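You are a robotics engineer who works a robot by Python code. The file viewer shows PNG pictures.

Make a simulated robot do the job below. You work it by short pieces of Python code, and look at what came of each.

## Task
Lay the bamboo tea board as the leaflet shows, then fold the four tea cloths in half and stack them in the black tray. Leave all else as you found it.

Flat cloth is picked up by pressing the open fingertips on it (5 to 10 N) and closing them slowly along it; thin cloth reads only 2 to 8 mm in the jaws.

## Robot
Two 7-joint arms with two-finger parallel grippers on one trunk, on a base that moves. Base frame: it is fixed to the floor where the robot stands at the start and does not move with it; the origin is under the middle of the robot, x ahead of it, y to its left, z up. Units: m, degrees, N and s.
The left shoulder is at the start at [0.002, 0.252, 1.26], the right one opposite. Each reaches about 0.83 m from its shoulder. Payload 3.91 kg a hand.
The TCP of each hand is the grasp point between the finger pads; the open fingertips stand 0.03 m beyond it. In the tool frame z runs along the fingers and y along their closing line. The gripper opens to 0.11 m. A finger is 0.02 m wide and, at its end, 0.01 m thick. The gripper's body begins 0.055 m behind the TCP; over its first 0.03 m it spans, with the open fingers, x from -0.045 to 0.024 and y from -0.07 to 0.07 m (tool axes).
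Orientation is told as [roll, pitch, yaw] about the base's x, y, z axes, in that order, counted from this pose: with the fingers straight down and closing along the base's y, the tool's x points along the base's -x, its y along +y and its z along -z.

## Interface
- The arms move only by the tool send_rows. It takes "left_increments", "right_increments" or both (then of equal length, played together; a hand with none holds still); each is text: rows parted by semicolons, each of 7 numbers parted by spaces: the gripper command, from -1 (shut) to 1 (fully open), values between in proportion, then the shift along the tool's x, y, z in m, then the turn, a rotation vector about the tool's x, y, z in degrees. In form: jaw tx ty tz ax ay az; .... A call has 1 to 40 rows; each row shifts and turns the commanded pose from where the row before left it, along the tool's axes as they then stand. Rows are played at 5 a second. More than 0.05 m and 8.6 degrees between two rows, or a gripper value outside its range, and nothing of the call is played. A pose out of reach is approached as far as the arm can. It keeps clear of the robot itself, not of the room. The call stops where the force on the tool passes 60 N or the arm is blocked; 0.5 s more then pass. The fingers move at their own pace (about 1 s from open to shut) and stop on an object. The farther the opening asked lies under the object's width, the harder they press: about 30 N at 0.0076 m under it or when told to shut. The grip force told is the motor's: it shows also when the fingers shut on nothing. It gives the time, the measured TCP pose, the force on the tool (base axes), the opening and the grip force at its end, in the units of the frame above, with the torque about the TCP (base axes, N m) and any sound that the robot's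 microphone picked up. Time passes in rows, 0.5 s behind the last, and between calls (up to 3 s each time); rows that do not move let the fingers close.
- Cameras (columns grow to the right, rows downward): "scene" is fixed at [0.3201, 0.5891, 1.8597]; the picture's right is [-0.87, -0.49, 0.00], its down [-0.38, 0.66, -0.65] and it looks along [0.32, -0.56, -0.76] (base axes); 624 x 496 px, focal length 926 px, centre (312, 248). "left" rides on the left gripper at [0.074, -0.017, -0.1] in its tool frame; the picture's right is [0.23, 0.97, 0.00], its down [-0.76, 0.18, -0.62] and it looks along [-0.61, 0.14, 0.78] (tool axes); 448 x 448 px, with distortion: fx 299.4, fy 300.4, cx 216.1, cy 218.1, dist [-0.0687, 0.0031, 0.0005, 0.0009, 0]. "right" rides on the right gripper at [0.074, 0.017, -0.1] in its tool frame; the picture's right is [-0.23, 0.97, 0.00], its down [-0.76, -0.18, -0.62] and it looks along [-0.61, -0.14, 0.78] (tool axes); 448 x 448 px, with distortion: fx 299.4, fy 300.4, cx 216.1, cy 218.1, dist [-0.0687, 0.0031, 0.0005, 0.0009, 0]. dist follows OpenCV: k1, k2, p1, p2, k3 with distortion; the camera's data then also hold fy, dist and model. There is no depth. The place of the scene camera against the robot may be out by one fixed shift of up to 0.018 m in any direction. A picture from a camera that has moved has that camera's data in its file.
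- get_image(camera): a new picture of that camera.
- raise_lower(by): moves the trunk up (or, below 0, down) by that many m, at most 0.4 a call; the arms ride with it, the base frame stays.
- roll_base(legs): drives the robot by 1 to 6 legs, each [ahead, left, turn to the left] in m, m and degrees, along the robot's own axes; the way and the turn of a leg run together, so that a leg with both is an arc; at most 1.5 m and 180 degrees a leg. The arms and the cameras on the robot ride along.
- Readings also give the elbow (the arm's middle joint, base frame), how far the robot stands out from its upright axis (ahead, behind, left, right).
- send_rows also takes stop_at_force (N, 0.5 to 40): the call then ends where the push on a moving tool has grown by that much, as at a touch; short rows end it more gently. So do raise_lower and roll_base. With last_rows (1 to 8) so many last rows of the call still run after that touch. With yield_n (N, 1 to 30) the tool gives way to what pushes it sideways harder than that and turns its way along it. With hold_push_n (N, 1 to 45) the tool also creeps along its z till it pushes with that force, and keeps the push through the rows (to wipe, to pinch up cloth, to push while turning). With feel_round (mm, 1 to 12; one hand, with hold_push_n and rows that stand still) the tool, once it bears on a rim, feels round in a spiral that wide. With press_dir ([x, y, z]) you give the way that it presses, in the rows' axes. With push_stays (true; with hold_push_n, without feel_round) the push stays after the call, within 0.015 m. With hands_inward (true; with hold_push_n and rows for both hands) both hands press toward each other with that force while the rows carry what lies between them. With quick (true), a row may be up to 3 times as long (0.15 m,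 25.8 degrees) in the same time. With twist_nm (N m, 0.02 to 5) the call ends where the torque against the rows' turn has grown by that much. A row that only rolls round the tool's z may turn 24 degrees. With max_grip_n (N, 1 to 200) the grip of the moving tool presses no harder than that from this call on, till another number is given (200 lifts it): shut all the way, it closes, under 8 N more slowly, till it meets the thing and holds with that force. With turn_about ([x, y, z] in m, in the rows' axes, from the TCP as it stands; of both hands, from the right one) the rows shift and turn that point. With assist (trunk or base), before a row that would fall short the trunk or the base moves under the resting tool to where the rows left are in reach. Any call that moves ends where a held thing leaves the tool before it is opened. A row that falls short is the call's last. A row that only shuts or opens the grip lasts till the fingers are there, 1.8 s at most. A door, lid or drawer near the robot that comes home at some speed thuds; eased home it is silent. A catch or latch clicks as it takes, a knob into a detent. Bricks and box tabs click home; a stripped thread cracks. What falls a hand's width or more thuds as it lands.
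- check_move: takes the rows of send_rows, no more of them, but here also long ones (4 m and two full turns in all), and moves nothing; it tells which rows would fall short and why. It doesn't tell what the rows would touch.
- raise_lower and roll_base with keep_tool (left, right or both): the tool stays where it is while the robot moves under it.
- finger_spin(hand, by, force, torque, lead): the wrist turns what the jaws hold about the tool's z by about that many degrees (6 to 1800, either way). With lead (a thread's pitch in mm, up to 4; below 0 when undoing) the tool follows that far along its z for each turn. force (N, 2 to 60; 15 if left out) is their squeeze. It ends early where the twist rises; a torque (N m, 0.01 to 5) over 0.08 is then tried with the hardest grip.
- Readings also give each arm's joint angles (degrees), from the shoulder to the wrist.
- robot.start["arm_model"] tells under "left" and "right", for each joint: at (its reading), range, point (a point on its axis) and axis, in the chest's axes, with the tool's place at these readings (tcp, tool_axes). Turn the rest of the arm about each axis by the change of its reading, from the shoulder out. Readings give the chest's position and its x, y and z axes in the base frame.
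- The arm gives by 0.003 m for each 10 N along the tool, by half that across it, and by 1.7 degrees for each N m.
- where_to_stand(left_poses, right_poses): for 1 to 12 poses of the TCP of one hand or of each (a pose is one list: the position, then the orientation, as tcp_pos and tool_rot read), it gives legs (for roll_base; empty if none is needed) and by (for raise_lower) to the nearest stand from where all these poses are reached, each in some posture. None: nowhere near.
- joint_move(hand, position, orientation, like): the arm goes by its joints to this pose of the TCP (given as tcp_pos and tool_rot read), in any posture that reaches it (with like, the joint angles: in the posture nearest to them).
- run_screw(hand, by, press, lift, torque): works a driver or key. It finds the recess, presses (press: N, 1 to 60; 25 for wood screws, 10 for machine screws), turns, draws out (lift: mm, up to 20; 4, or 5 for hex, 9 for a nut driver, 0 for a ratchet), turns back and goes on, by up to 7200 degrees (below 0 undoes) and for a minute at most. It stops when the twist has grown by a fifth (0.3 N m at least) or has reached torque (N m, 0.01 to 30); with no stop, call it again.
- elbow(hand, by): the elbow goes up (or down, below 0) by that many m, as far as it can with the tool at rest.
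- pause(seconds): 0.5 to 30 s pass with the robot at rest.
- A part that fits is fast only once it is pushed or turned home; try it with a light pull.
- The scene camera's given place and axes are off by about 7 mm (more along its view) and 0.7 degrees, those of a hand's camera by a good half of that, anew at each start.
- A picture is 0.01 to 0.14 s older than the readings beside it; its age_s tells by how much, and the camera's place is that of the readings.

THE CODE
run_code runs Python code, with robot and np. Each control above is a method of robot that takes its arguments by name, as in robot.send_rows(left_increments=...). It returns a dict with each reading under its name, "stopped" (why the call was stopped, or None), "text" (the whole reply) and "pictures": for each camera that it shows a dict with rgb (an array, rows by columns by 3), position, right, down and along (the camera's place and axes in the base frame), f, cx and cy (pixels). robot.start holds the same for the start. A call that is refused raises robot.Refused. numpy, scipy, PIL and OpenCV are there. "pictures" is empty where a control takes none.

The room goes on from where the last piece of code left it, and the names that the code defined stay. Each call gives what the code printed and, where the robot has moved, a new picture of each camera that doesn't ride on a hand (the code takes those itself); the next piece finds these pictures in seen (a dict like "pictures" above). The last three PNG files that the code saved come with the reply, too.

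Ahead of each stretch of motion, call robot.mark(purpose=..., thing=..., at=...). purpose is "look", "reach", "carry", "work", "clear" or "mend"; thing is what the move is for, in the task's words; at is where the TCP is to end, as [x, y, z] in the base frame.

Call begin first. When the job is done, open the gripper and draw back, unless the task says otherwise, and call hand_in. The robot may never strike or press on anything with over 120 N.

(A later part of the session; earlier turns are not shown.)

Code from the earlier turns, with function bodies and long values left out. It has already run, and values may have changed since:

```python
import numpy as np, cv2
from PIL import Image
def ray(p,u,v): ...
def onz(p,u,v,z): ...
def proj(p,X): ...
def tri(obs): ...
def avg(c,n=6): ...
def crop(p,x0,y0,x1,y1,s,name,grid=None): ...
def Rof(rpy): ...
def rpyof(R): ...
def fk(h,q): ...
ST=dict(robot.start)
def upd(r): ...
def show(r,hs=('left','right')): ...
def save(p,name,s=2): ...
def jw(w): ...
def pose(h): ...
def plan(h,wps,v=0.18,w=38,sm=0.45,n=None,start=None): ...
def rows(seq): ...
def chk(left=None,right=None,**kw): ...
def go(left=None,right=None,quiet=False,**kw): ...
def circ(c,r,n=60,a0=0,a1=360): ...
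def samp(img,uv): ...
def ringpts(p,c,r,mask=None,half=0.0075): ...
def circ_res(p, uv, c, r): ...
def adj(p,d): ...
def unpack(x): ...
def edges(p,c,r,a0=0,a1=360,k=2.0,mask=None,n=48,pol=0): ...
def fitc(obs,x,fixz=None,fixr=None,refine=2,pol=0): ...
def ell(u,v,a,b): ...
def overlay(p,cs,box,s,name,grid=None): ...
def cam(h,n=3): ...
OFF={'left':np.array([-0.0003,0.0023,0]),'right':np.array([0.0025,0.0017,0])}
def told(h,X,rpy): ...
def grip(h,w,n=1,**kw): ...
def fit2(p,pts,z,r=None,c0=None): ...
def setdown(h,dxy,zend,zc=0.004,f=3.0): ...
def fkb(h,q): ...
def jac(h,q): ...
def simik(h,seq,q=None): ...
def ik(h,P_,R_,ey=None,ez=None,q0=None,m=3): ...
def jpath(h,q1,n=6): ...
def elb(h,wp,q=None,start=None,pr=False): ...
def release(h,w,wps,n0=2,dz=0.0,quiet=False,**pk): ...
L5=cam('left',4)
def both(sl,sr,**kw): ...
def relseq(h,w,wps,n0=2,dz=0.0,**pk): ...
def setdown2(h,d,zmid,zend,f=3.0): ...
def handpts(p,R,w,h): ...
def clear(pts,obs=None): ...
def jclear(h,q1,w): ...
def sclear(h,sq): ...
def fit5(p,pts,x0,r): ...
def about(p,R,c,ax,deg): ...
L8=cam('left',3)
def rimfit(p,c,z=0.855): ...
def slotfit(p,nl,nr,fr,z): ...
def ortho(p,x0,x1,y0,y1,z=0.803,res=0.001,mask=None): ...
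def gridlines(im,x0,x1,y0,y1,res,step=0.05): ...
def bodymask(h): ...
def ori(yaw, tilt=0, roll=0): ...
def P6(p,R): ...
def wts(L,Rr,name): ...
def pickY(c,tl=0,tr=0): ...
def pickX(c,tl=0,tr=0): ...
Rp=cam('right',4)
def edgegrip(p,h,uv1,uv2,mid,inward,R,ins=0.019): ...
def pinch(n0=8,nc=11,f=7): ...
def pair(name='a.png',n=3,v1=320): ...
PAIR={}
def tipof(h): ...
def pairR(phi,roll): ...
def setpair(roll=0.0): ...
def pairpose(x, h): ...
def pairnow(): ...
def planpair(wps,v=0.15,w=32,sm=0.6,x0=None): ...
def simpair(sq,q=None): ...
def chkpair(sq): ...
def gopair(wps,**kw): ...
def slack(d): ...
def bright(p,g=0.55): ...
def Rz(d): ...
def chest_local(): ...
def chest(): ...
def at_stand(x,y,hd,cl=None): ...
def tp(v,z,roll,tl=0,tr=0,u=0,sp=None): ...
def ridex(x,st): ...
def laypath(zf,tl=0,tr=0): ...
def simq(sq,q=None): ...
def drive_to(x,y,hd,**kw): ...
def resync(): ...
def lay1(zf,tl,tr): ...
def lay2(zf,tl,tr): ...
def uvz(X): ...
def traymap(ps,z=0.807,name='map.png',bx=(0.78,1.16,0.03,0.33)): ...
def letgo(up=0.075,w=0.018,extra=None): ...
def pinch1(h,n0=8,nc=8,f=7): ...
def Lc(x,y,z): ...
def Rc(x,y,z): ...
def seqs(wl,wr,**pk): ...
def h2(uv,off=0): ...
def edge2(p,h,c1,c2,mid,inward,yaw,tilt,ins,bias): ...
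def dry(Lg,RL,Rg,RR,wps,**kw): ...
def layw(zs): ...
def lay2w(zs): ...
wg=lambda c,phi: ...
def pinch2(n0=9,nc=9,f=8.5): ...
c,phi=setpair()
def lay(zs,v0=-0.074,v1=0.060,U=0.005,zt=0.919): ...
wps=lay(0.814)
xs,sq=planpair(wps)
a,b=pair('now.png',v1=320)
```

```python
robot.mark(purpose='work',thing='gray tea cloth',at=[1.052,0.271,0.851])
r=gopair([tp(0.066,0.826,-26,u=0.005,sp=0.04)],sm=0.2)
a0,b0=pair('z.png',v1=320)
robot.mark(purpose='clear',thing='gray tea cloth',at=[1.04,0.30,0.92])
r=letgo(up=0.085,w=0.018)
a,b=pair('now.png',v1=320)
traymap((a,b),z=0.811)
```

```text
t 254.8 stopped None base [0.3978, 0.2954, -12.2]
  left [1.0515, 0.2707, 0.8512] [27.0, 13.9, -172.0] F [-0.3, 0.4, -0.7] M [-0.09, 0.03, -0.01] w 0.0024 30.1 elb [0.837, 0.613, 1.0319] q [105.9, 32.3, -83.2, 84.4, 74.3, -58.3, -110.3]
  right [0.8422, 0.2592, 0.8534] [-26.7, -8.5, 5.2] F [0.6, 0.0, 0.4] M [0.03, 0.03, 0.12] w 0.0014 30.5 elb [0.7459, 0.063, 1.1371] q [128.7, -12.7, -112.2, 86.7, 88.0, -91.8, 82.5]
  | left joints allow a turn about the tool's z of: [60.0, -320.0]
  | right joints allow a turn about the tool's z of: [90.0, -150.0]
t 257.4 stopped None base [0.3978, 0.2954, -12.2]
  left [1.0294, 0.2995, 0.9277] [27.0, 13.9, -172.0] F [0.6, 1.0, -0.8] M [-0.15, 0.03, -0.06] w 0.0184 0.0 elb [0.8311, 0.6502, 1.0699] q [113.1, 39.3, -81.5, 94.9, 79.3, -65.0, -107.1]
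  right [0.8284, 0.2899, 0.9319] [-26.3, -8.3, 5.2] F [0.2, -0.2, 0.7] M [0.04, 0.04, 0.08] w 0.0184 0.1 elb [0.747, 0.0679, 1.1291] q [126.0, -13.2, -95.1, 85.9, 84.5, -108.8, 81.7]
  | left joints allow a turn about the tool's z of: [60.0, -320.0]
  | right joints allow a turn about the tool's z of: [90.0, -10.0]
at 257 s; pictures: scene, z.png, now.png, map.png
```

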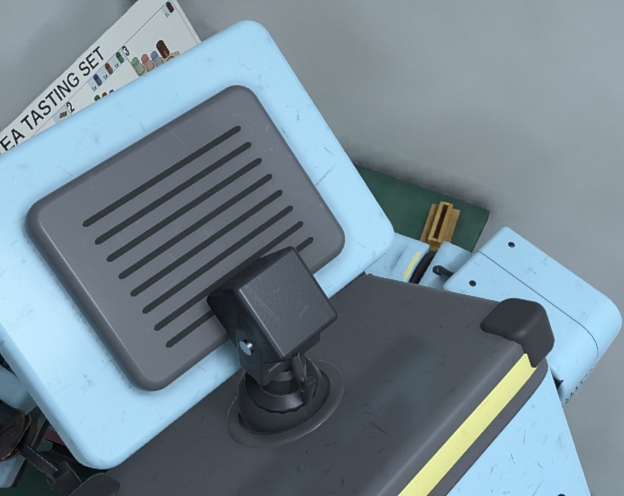

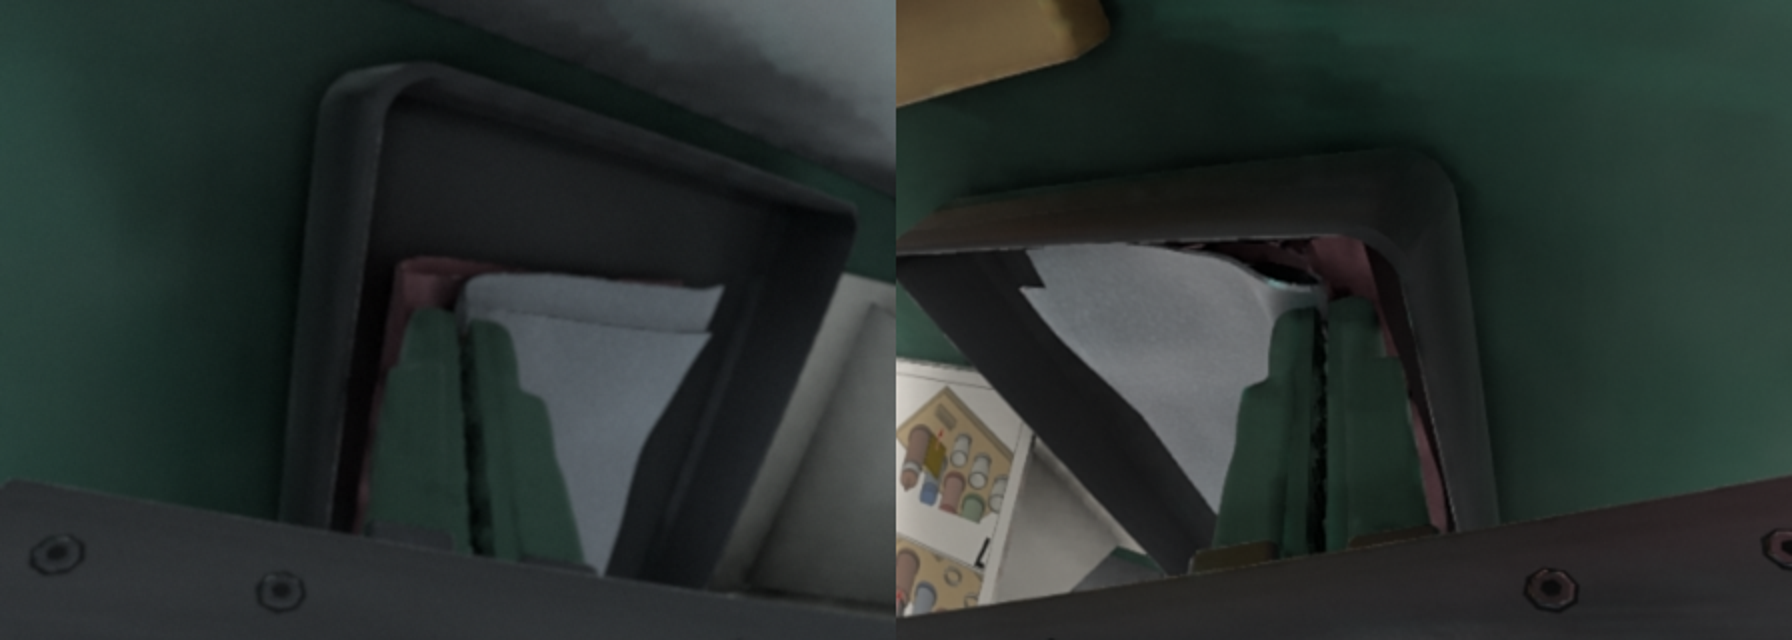

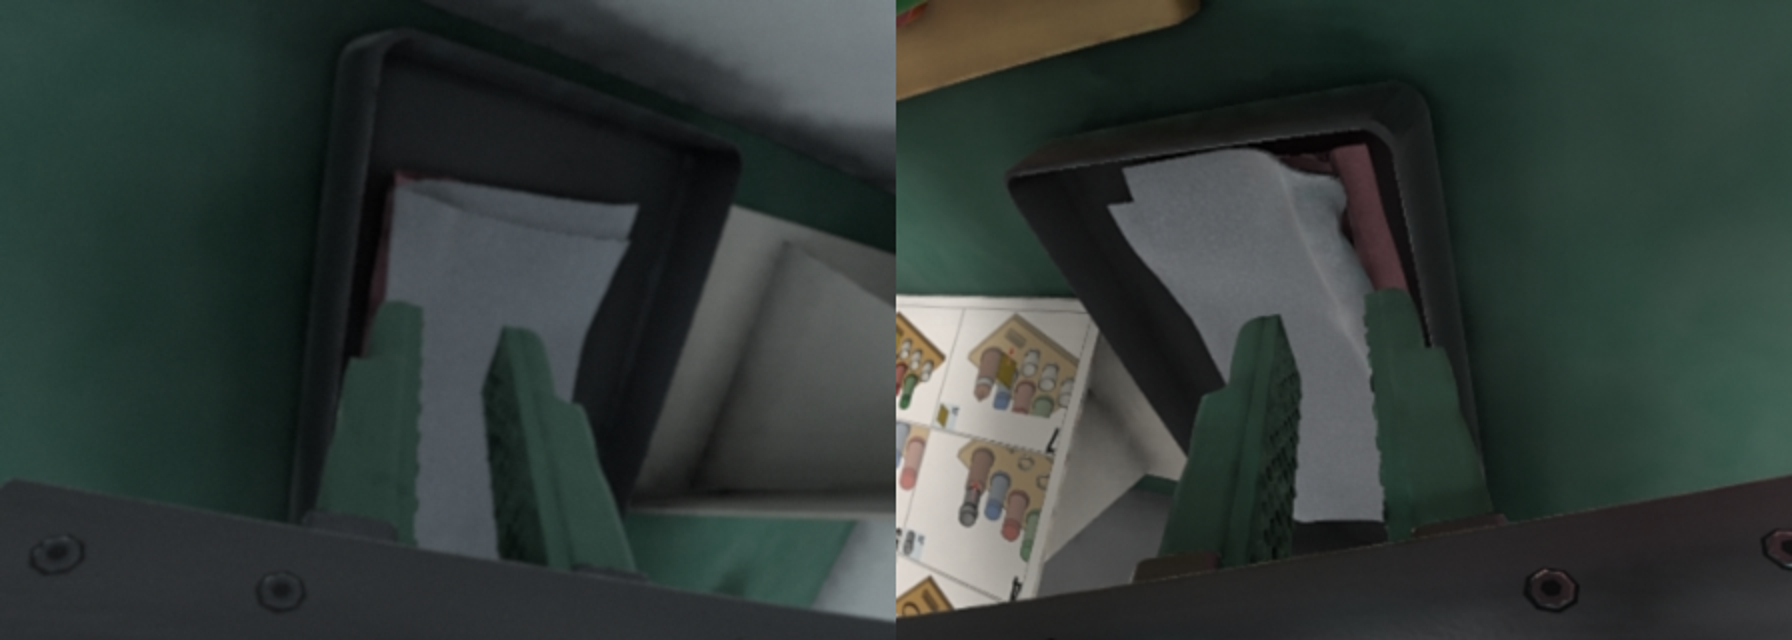

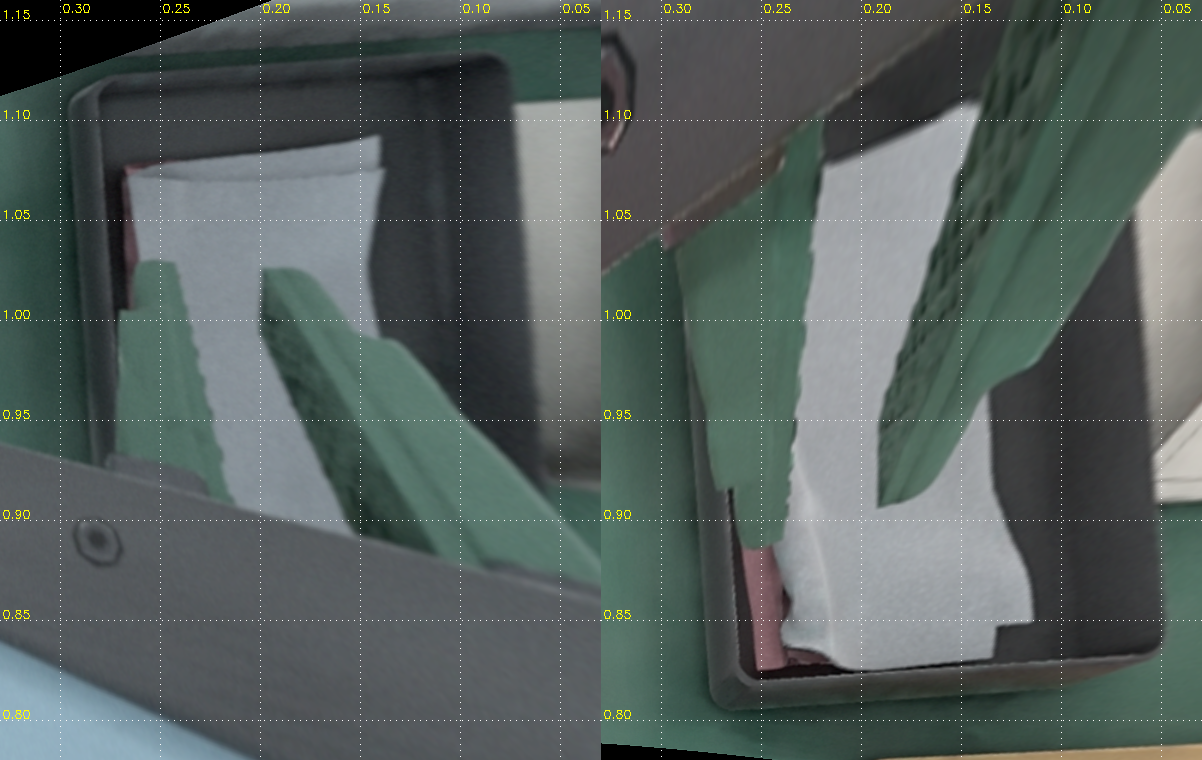

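```python
b=cam('right',8); a=cam('left',8)
def enh(im,g=0.7,lo=15,hi=170):
    x=np.clip((im.astype(float)-lo)/(hi-lo),0,1)**g; return (x*255).astype(np.uint8)
Image.fromarray(enh(b['rgb'][40:200,80:290])).resize((1260,960),Image.BICUBIC).save('z.png')
Image.fromarray(enh(a['rgb'][60:220,160:370])).resize((1260,960),Image.BICUBIC).save('z2.png')
```

```text
at 257 s; pictures: z.png, z2.png
```

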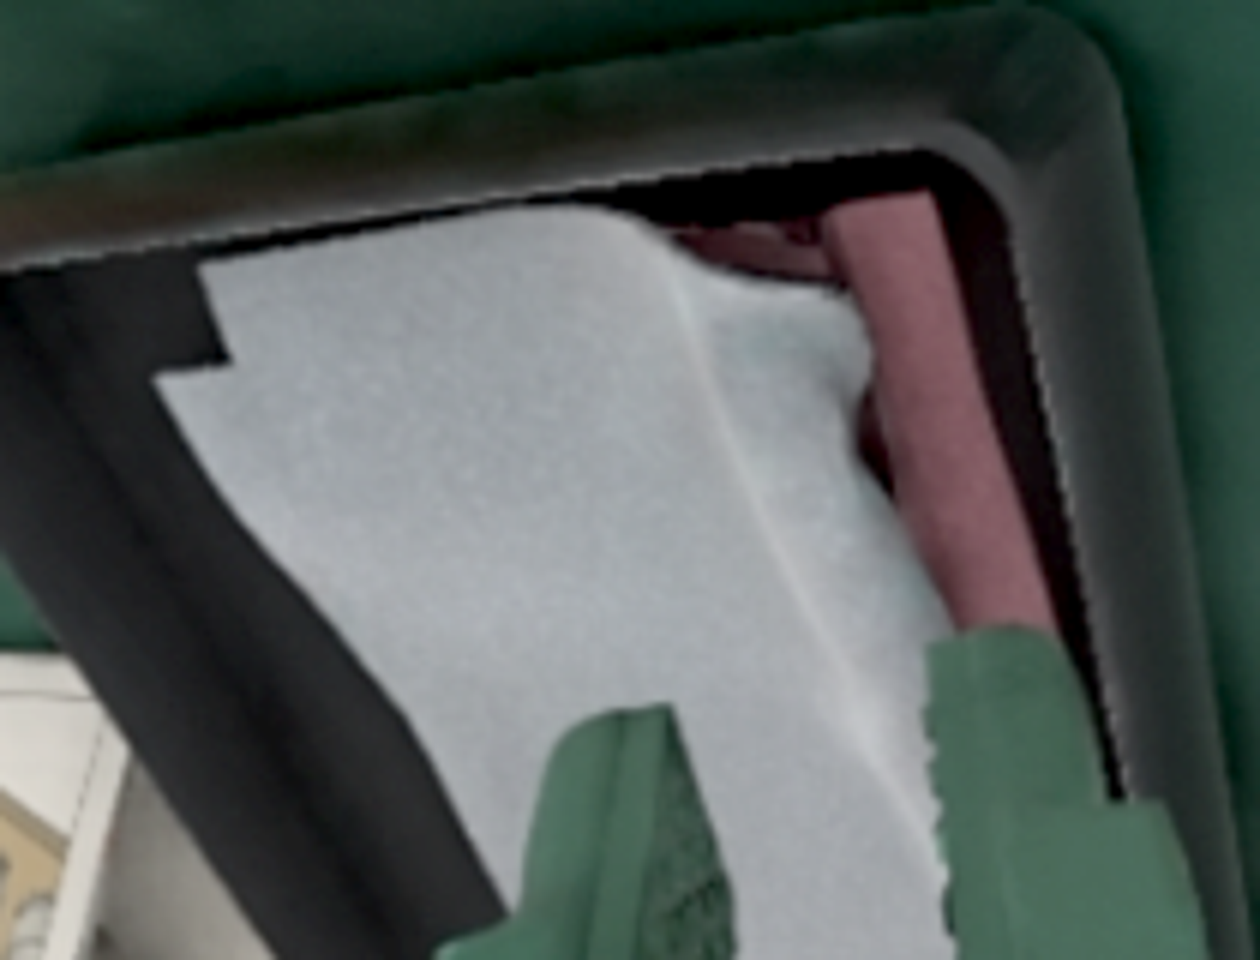

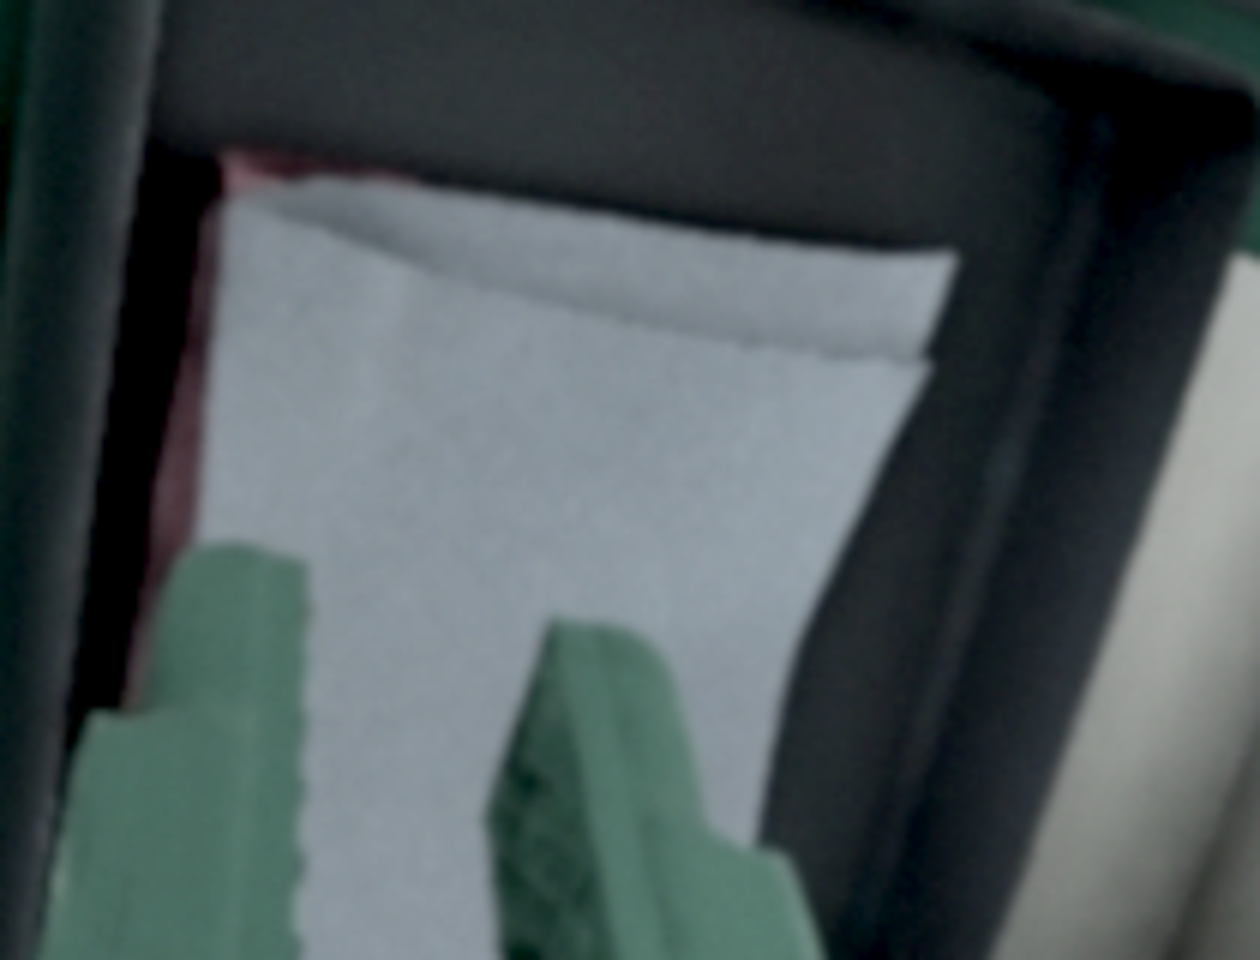

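```python
def zr(u,v): return (80+u/6-0.42,40+v/6-0.42)
def zl(u,v): return (160+u/6-0.42,60+v/6-0.42)
X,e=tri([(b,*zr(152,376)),(b0,*h2((1018,287),896))]); print('near bottom',X,e)
X,e=tri([(b,*zr(230,361)),(b0,*h2((1043,288),896))]); print('crossing',X,e)
for z in(0.806,0.81,0.815):
    print(z,'near bot',onz(b,*zr(152,376),z),'near top',onz(b,*zr(196,265),z),'far bot',onz(a,*zl(959,250),z),'far top',onz(a,*zl(933,361),z))
X,e=tri([(a,*zl(959,250)),(a0,*h2((724,285)))]); print('far bottom',X,e)
X,e=tri([(a,*zl(933,361)),(a0,*h2((711,333)))]); print('far top',X,e)
X,e=tri([(b,*zr(931,191)),(b0,*h2((1360,238),896))]); print('pink fold near',X,e)
X,e=tri([(a,*zl(222,150)),(a0,*h2((399,260)))]); print('pink fold far',X,e)
```

```text
near bottom [0.8448 0.1229 0.8183] [8.005177719489166e-05, 8.005177719509891e-05]
crossing [0.8389 0.147  0.8244] [0.0001995838886188861, 0.00019958388861895078]
0.806 near bot [0.852  0.1082 0.806 ] near top [0.8337 0.1289 0.806 ] far bot [1.0938 0.135  0.806 ] far top [1.0765 0.1323 0.806 ]
0.81 near bot [0.8497 0.113  0.81  ] near top [0.8318 0.1333 0.81  ] far bot [1.0934 0.1393 0.81  ] far top [1.0764 0.1367 0.81  ]
0.815 near bot [0.8468 0.119  0.815 ] near top [0.8294 0.1388 0.815 ] far bot [1.0929 0.1447 0.815 ] far top [1.0763 0.1422 0.815 ]
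far bottom [1.0919 0.1503 0.8198] [0.0005343786615088684, 0.000534378661508719]
far top [1.0756 0.1511 0.8228] [0.0005761110709269152, 0.0005761110709270207]
pink fold near [0.8238 0.254  0.8138] [0.00041503364250392754, 0.0004150336425039891]
pink fold far [1.0772 0.2679 0.8088] [0.0005728393706646149, 0.0005728393706647543]
at 257 s; pictures: none, as the robot has not moved
```

```python
RS=ori(4,0,-10); Ps=np.array([0.850,0.163,0.822])-RS@(OFF['right']+[0,0,0.03])
print(chk(right=[(Ps+[0,0.01,0.04],RS,0.0),(Ps+[0,0,0.006],RS,0.0,0.06)]))
robot.mark(purpose='mend',thing='gray tea cloth',at=[float(x) for x in Ps])
r=go(right=[(Ps+[0,0.01,0.04],RS,0.0),(Ps+[0,0,0.006],RS,0.0,0.06)])
b1=cam('right')
p,R=pose('right'); d=np.array([0.005,-0.010,0])
sq=[(p,R,-1)]*7+[(p+d*k/3,R,-1) for k in(1,2,3)]
dn=R.T@[0,0,-1]
r=upd(robot.send_rows(right_increments=';'.join(rows(sq)),hold_push_n=2.5,press_dir=[float(x) for x in dn])); show(r,('right',))
b2=cam('right')
Image.fromarray(np.hstack([enh(b1['rgb'][:300]),enh(b2['rgb'][:300])])).resize((1792,600),Image.BICUBIC).save('now.png')
traymap((b1,b2),z=0.813,bx=(0.78,1.0,0.05,0.33))
```

```text
['every row is in reach']
t 259.4 stopped None base [0.3978, 0.2954, -12.2]
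  right [0.8516, 0.1653, 0.8588] [-10.1, 0.0, 3.6] F [-0.3, 0.1, 0.2] M [-0.02, -0.05, 0.05] w 0.0 23.4 elb [0.7299, -0.0819, 1.095] q [119.1, 12.8, -99.0, 97.3, 84.7, -90.5, 69.1]
  | right joints allow a turn about the tool's z of: [100.0, -240.0]
t 261.7 stopped None base [0.3978, 0.2954, -12.2]
  right [0.8566, 0.1561, 0.8508] [-10.0, 0.0, 3.7] F [-0.1, 0.1, 0.3] M [-0.02, 0.01, 0.05] w 0.0 23.1 elb [0.7269, -0.087, 1.0898] q [118.3, 13.8, -99.4, 96.6, 83.8, -89.8, 67.6]
  | right joints allow a turn about the tool's z of: [100.0, -240.0]
at 262 s; pictures: scene, now.png, map.png
```

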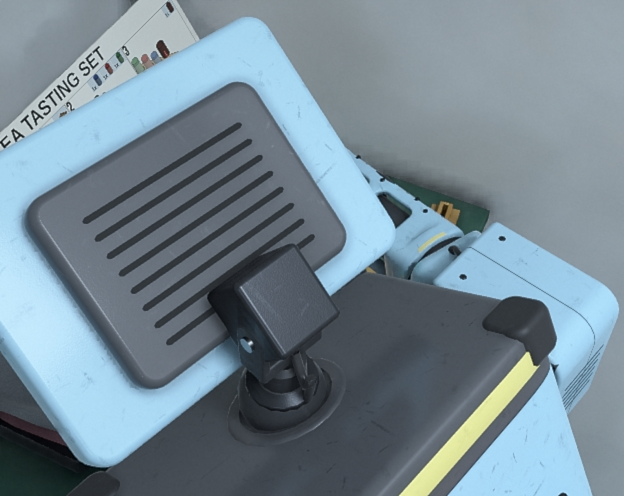

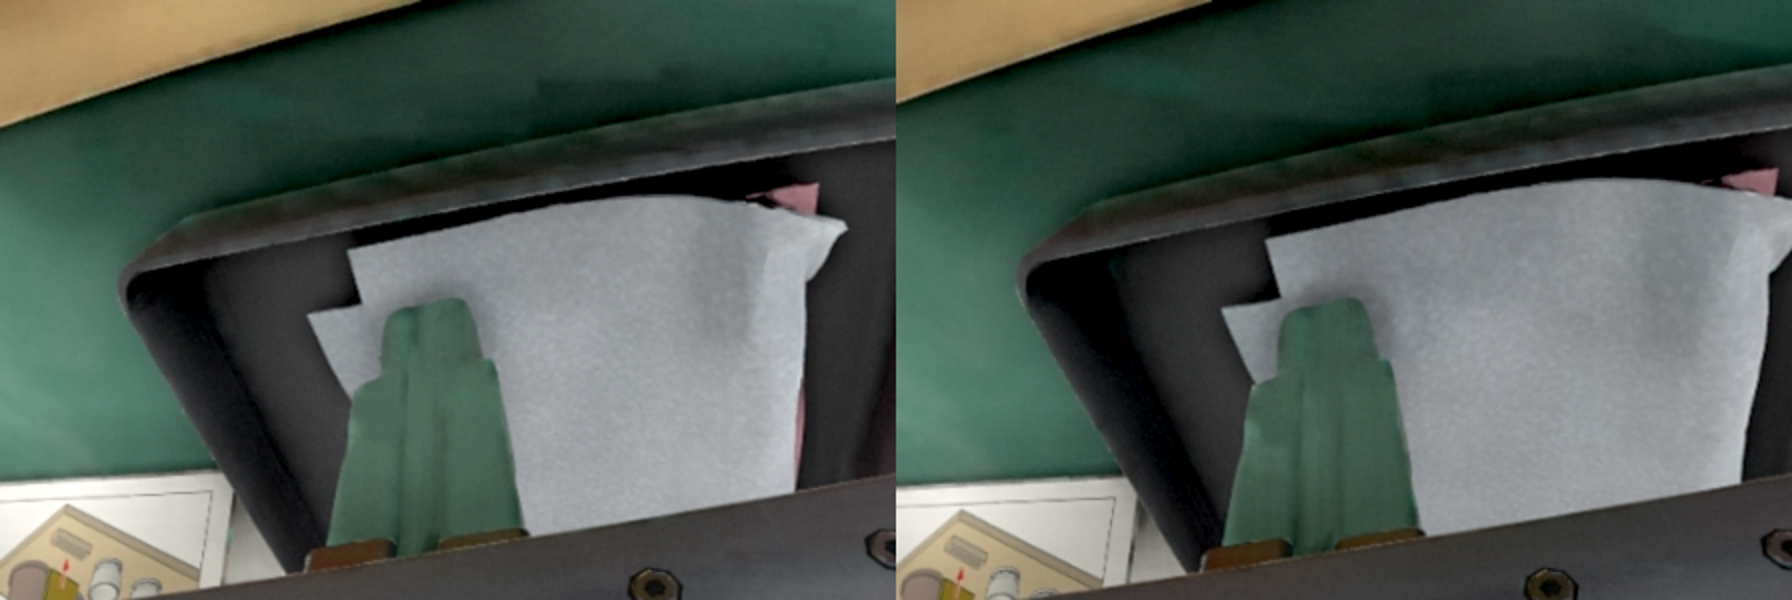

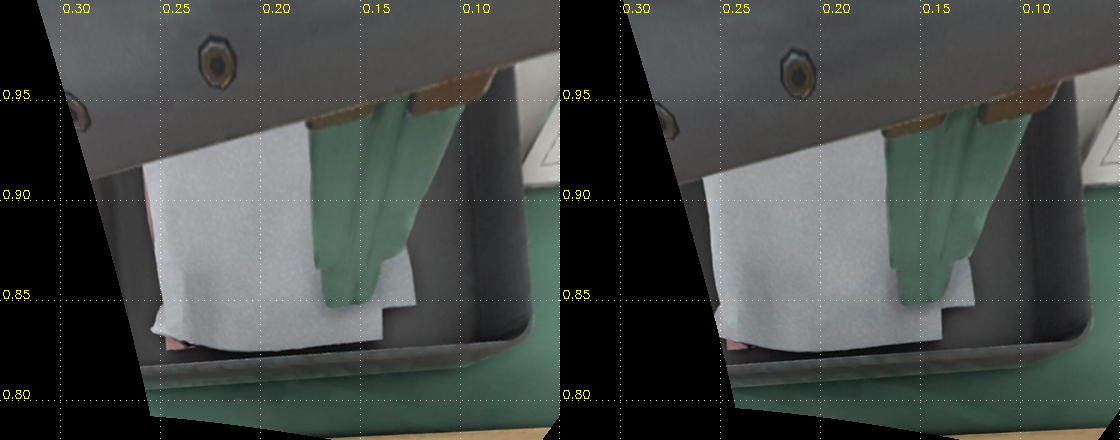

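```python
print('near bottom',tri([(b,*zr(152,376)),(b1,*h2((306,314))),(b2,*h2((1221,308),896))]))
print('near top',tri([(b,*zr(196,265)),(b1,*h2((347,250))),(b2,*h2((1264,239),896))]))
p,R=pose('right'); d=np.array([0.007,-0.012,0]); p1=p+[-0.003,0.004,-0.006]
sq=[(p,R,-1),((p+p1)/2,R,-1)]+[(p1,R,-1)]*7+[(p1+d*k/4,R,-1) for k in(1,2,3,4)]
robot.mark(purpose='mend',thing='gray tea cloth',at=[float(x) for x in p1+d])
r=upd(robot.send_rows(right_increments=';'.join(rows(sq)),hold_push_n=3.5,press_dir=[float(x) for x in dn])); show(r,('right',))
b3=cam('right')
Image.fromarray(np.hstack([enh(b2['rgb'][:300]),enh(b3['rgb'][:300])])).resize((1792,600),Image.BICUBIC).save('now.png')
traymap((b2,b3),z=0.812,bx=(0.78,1.0,0.05,0.33))
```

```text
near bottom (array([0.8431, 0.1269, 0.8217]), [0.00014765740778979736, 0.00025539780414502307, 0.00020938716025379356])
near top (array([0.829 , 0.1404, 0.8165]), [0.0003788978338541494, 0.00025710776080057246, 0.00015885954948113268])
t 264.6 stopped None base [0.3978, 0.2954, -12.2]
  right [0.8606, 0.1482, 0.8391] [-10.0, 0.0, 3.6] F [-0.6, 1.7, 2.6] M [-0.05, 0.04, 0.03] w 0.0 24.0 elb [0.725, -0.092, 1.0831] q [117.1, 14.6, -100.0, 95.8, 82.5, -88.8, 66.3]
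  | right joints allow a turn about the tool's z of: [110.0, -230.0]
at 265 s; pictures: scene, now.png, map.png
```

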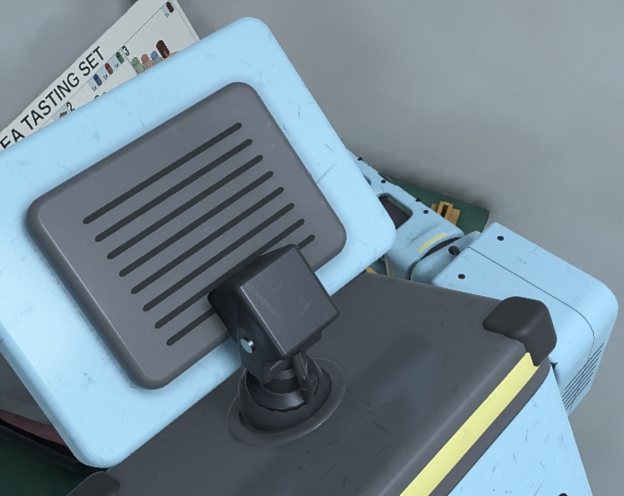

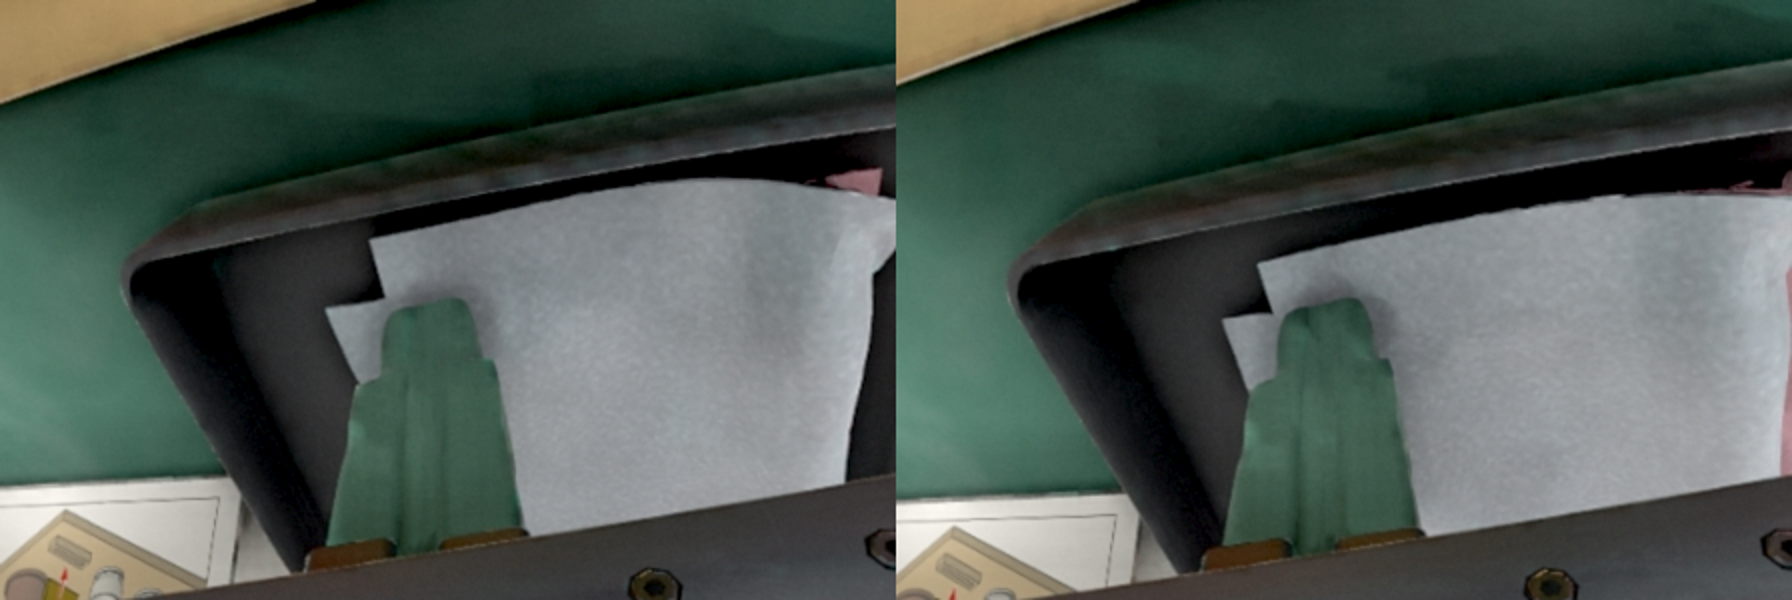

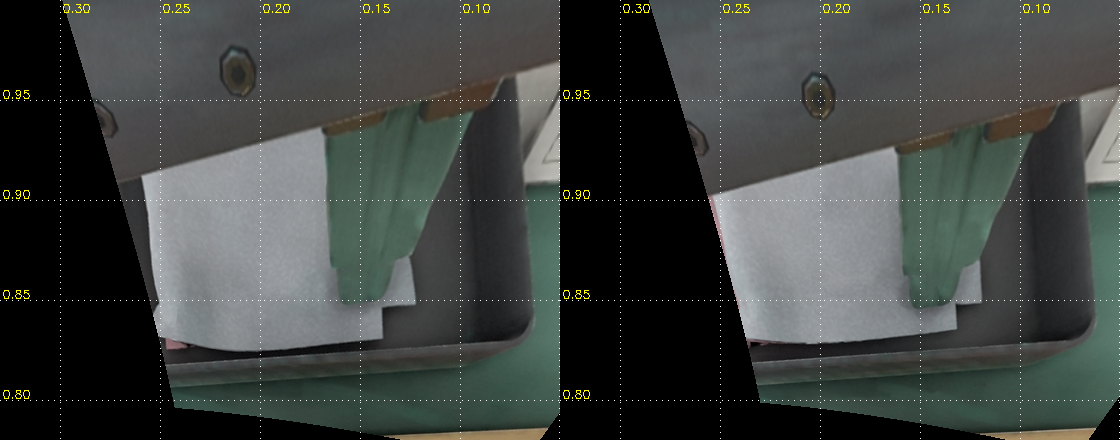

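```python
print(robot.start['pictures'].keys())
ps=robot.start['pictures']
W_=sum(p['rgb'].shape[1] for p in ps.values()); im=np.zeros((496,W_,3),np.uint8); x=0
for k,p in ps.items():
    h_,w_=p['rgb'].shape[:2]; im[:h_,x:x+w_]=p['rgb']; x+=w_; print(k,p['position'],p['along'])
Image.fromarray(im).save('z.png')
pics={k:v for k,v in globals().items() if isinstance(v,dict) and 'rgb' in v and 'along' in v}
for k,v in pics.items(): print(k,np.round(v['position'],2),np.round(v['along'],2))
print({k:ST[k] for k in ST if k.startswith('stands') or k.startswith('trunk') or k.startswith('chest')})
```

```text
dict_keys(['scene', 'right', 'left'])
scene [0.3201 0.5891 1.8597] [ 0.3207 -0.5633 -0.7614]
right [ 0.4269 -0.184   1.0202] [ 0.6038 -0.1488 -0.7832]
left [0.449  0.233  1.0425] [ 0.6019  0.1361 -0.7868]
p [0.45 0.23 1.04] [ 0.6   0.14 -0.79]
S0 [0.32 0.59 1.86] [ 0.32 -0.56 -0.76]
L0 [0.45 0.23 1.04] [ 0.6   0.14 -0.79]
L1 [0.55 0.38 1.04] [ 0.6   0.14 -0.79]
R1 [ 0.53 -0.03  1.02] [ 0.6  -0.15 -0.78]
S1 [0.32 0.59 1.86] [ 0.32 -0.56 -0.76]
a [1.07 0.37 1.02] [-0.36 -0.54 -0.76]
b [0.74 0.34 1.  ] [ 0.73 -0.41 -0.54]
L2 [0.49 0.23 1.08] [ 0.61  0.14 -0.78]
R2 [ 0.47 -0.06  1.12] [ 0.55 -0.29 -0.78]
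S2 [0.32 0.59 1.86] [ 0.32 -0.56 -0.76]
L3 [0.48 0.23 1.08] [ 0.61  0.15 -0.78]
R3 [0.73 0.01 1.12] [ 0.55 -0.29 -0.79]
S3 [0.32 0.59 1.86] [ 0.32 -0.56 -0.76]
Rp [0.64 0.23 1.02] [ 0.13  0.61 -0.78]
L4 [0.57 0.29 1.08] [ 0.62  0.04 -0.78]
R4 [ 0.7  -0.2   1.03] [-0.01 -0.8  -0.6 ]
R5 [ 0.75 -0.21  1.02] [ 0.8  -0.01 -0.6 ]
R6 [0.77 0.02 1.05] [ 0.67 -0.14 -0.73]
R7 [ 0.81 -0.2   1.04] [ 0.02 -0.68 -0.73]
R8 [0.67 0.21 1.01] [ 0.63  0.27 -0.73]
L5 [0.64 0.48 1.12] [ 0.65  0.2  -0.73]
a_now [ 0.66 -0.08  1.05] [ 0.58 -0.37 -0.72]
hov [ 0.66 -0.08  1.08] [ 0.58 -0.37 -0.72]
R9 [ 0.81 -0.04  1.02] [ 0.49 -0.45 -0.75]
L6 [0.6  0.24 1.03] [ 0.62 -0.02 -0.78]
L7 [0.59 0.42 1.1 ] [ 0.6   0.14 -0.79]
R10 [ 0.58 -0.15  1.06] [ 0.49 -0.59 -0.64]
aa [ 0.63 -0.03  0.96] [-0.11 -0.79 -0.6 ]
C3 [0.55 0.02 1.01] [ 0.59 -0.37 -0.72]
R11 [ 0.6  -0.2   1.01] [ 0.03 -0.8  -0.6 ]
R12 [ 0.6  -0.2   1.01] [ 0.03 -0.8  -0.6 ]
L8 [0.59 0.49 1.1 ] [ 0.6   0.14 -0.79]
b2 [0.78 0.19 0.94] [ 0.62 -0.24 -0.74]
bb [ 0.6  -0.22  0.95] [ 0.01 -0.8  -0.6 ]
Lp [0.63 0.6  1.03] [ 0.16 -0.6  -0.79]
a0 [1.09 0.34 0.95] [-0.36 -0.54 -0.76]
a1 [0.92 0.58 0.95] [ 0.16 -0.39 -0.91]
b1 [0.78 0.2  0.95] [ 0.62 -0.24 -0.74]
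a2 [0.92 0.58 0.95] [ 0.16 -0.38 -0.91]
b0 [0.75 0.31 0.92] [ 0.73 -0.42 -0.54]
b3 [0.79 0.18 0.93] [ 0.62 -0.24 -0.75]
{'trunk travel left (down, up)': [-0.364, 0.151], 'stands out': [0.66, 0.3, 0.51, 0.37], 'chest position': [0.4515, 0.282, 1.1121], 'chest axes': [[0.8501, -0.1835, -0.4937], [0.211, 0.9775, -0.0001], [0.4826, -0.1041, 0.8697]]}
at 265 s; pictures: z.png
```

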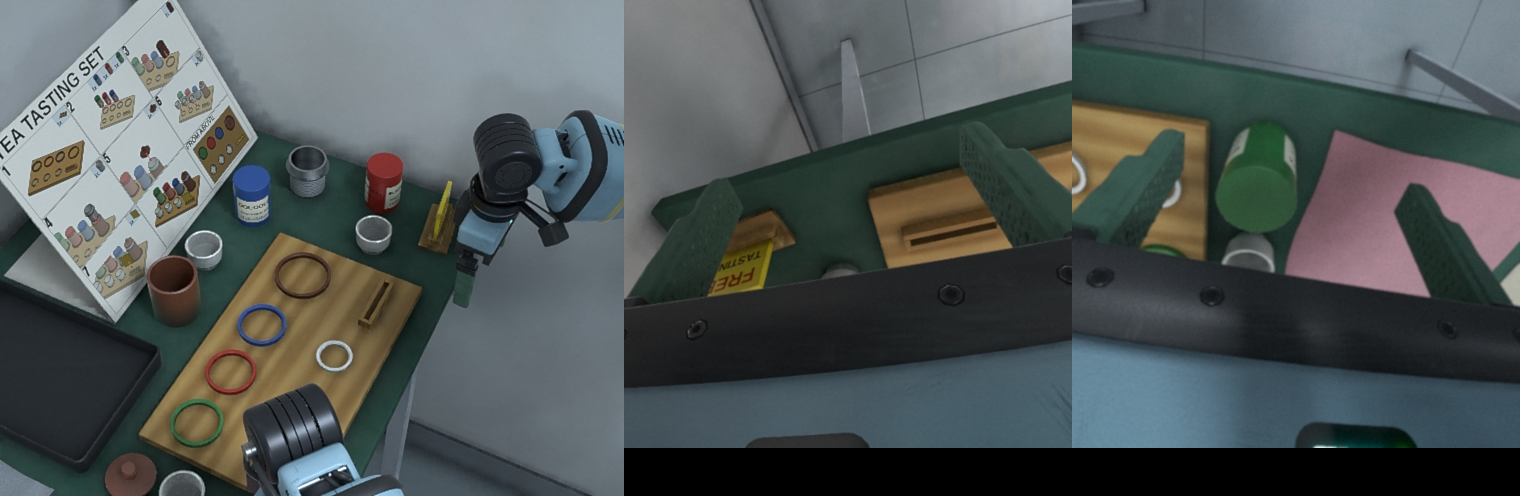

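```python
Image.fromarray(np.hstack([enh(p['rgb'][:320],0.7,5,200) for p in (L5,L8,Rp)])).resize((2016,480),Image.BICUBIC).save('z.png')
```

```text
at 265 s; pictures: none, as the robot has not moved
```

```python
Image.fromarray(np.hstack([enh(p['rgb'][:320],0.7,5,200) for p in (L5,L8,Rp)])).resize((1792,427),Image.BICUBIC).save('z.png')
```

```text
at 265 s; pictures: z.png
```

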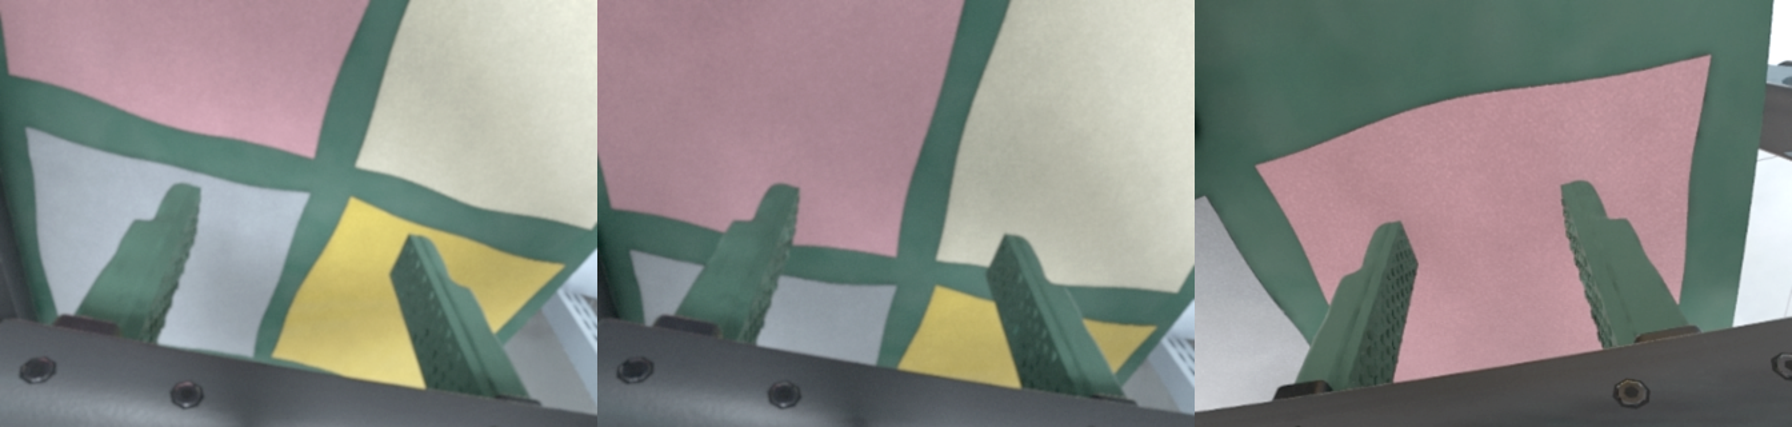

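```python
bx0,by0,hd0=ST['robot x, y, heading']
def tolocal(P,R,hd):
    # pose that, ridden from the present heading to hd, becomes (P,R)
    Q=Rz(hd0-hd); c=np.array([bx0,by0,0]); return c+Q@(np.array(P)-c),Q@R
for nm,c,hs in(('cream',(0.64,0.695),(25,30,35,40,45)),('yellow',(0.925,0.71),(14,18,22,26))):
  for hd in hs:
    RL=ori(-90,-14); RR=ori(90,8)
    L=np.array([c[0],c[1]+0.109,0.803])-RL[:,2]*0.03; Rr=np.array([c[0],c[1]-0.104,0.802])-RR[:,2]*0.03
    out=''
    wl=[(*tolocal(L+[0,0,z],RL,hd),None) for z in(0.1,0,0.16)]; wr=[(pose('right')[0]+[0,0.02,0.08],None,None)]+[(*tolocal(Rr+[0,0,z],RR,hd),None) for z in(0.11,0,0.16)]
    sq=seqs(wl,wr)
    for h in sq:
        o=simik(h,sq[h]); E=np.array([x[1] for x in o])[-8:]; c0=np.array([bx0,by0,0]); Ew=c0+(E-c0)@Rz(hd-hd0).T
        out+=' %s elb %s'%(h[0],Ew[np.argmin(Ew[:,2])].round(2))
    print(nm,hd,simq(sq),out,chkpair(sq)[:110])
```

```text
cream 25  l z1.073 err0.000 j2 39 j4 95..126 j6 -106/-106 j7 -107 | r z1.074 err0.000 j2 -11 j4 95..100 j6 -94/-90 j7 67 |  l elb [0.37 0.89 1.08] r elb [0.82 0.31 1.07] every row is in reach
cream 30  l z1.073 err0.000 j2 39 j4 95..122 j6 -105/-105 j7 -107 | r z1.074 err0.000 j2 -5 j4 96..102 j6 -94/-90 j7 67 |  l elb [0.36 0.88 1.08] r elb [0.84 0.33 1.07] every row is in reach
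cream 35  l z1.073 err0.000 j2 39 j4 95..117 j6 -104/-104 j7 -107 | r z1.075 err0.000 j2 0 j4 96..106 j6 -94/-90 j7 67 |  l elb [0.36 0.87 1.07] r elb [0.86 0.34 1.07] every row is in reach
cream 40  l z1.073 err0.000 j2 39 j4 95..112 j6 -103/-103 j7 -107 | r z1.076 err0.000 j2 5 j4 96..111 j6 -94/-90 j7 67 |  l elb [0.35 0.86 1.07] r elb [0.87 0.36 1.08] every row is in reach
cream 45  l z1.073 err0.000 j2 37 j4 95..106 j6 -102/-102 j7 -107 | r z1.075 err0.000 j2 11 j4 96..115 j6 -94/-90 j7 67 |  l elb [0.35 0.85 1.07] r elb [0.89 0.38 1.08] every row is in reach
yellow 14  l z1.073 err0.000 j2 39 j4 68..95 j6 -101/-101 j7 -107 | r z1.083 err0.064 j2 -18 j4 37..96 j6 -94/-84 j7 67 |  l elb [0.62 0.81 1.07] r elb [0.8  0.27 1.09] right hand would fall short: row 11, 12, 13, 18, 19, 20, 21 (row 11: the arm would meet the robot's body; shor
yellow 18  l z1.073 err0.000 j2 33 j4 62..95 j6 -100/-100 j7 -107 | r z1.069 err0.000 j2 -19 j4 32..96 j6 -94/-90 j7 67 |  l elb [0.62 0.8  1.07] r elb [0.79 0.3  1.07] right hand would fall short: row 12, 17, 18, 19, 20 (row 12: the arm would meet the robot's body; short by 0.0
yellow 22  l z1.073 err0.000 j2 25 j4 54..95 j6 -98/-98 j7 -107 | r z1.068 err0.000 j2 -9 j4 45..96 j6 -94/-89 j7 67 |  l elb [0.62 0.78 1.07] r elb [0.83 0.28 1.07] every row is in reach
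yellow 26  l z1.072 err0.000 j2 16 j4 45..95 j6 -97/-97 j7 -107 | r z1.069 err0.000 j2 -1 j4 55..96 j6 -94/-89 j7 67 |  l elb [0.62 0.75 1.07] r elb [0.86 0.28 1.07] every row is in reach
at 265 s; pictures: scene
```

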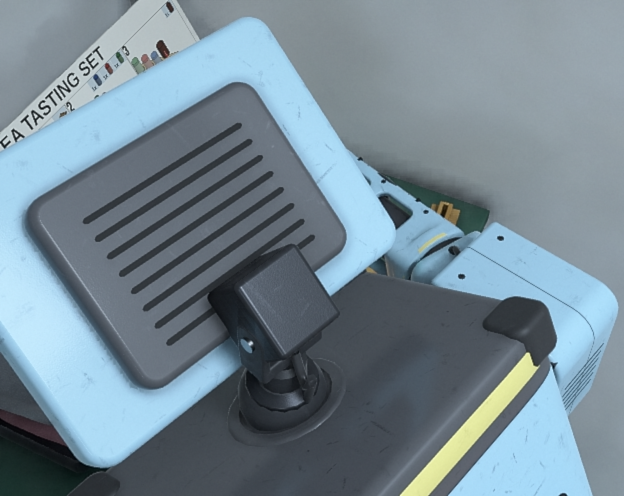

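```python
p,R=pose('right')
robot.mark(purpose='clear',thing='gray tea cloth',at=[0.875,0.175,0.95])
r=go(right=[(p+[0,0,0.025],R,0.0,0.08),([0.875,0.175,0.955],ori(20,6,-4),0.036)])
a,b=pair('now.png',v1=320)
traymap((a,b),z=0.816)
```

```text
t 266.3 stopped None base [0.3978, 0.2954, -12.2]
  right [0.8746, 0.1756, 0.9545] [-4.4, -6.2, 20.6] F [-0.5, -0.1, 0.2] M [0.01, -0.06, 0.02] w 0.0364 0.2 elb [0.7211, -0.0982, 1.136] q [125.6, 16.0, -90.0, 98.9, 88.4, -90.2, 50.3]
  | right joints allow a turn about the tool's z of: [120.0, -220.0]
at 266 s; pictures: scene, now.png, map.png
```

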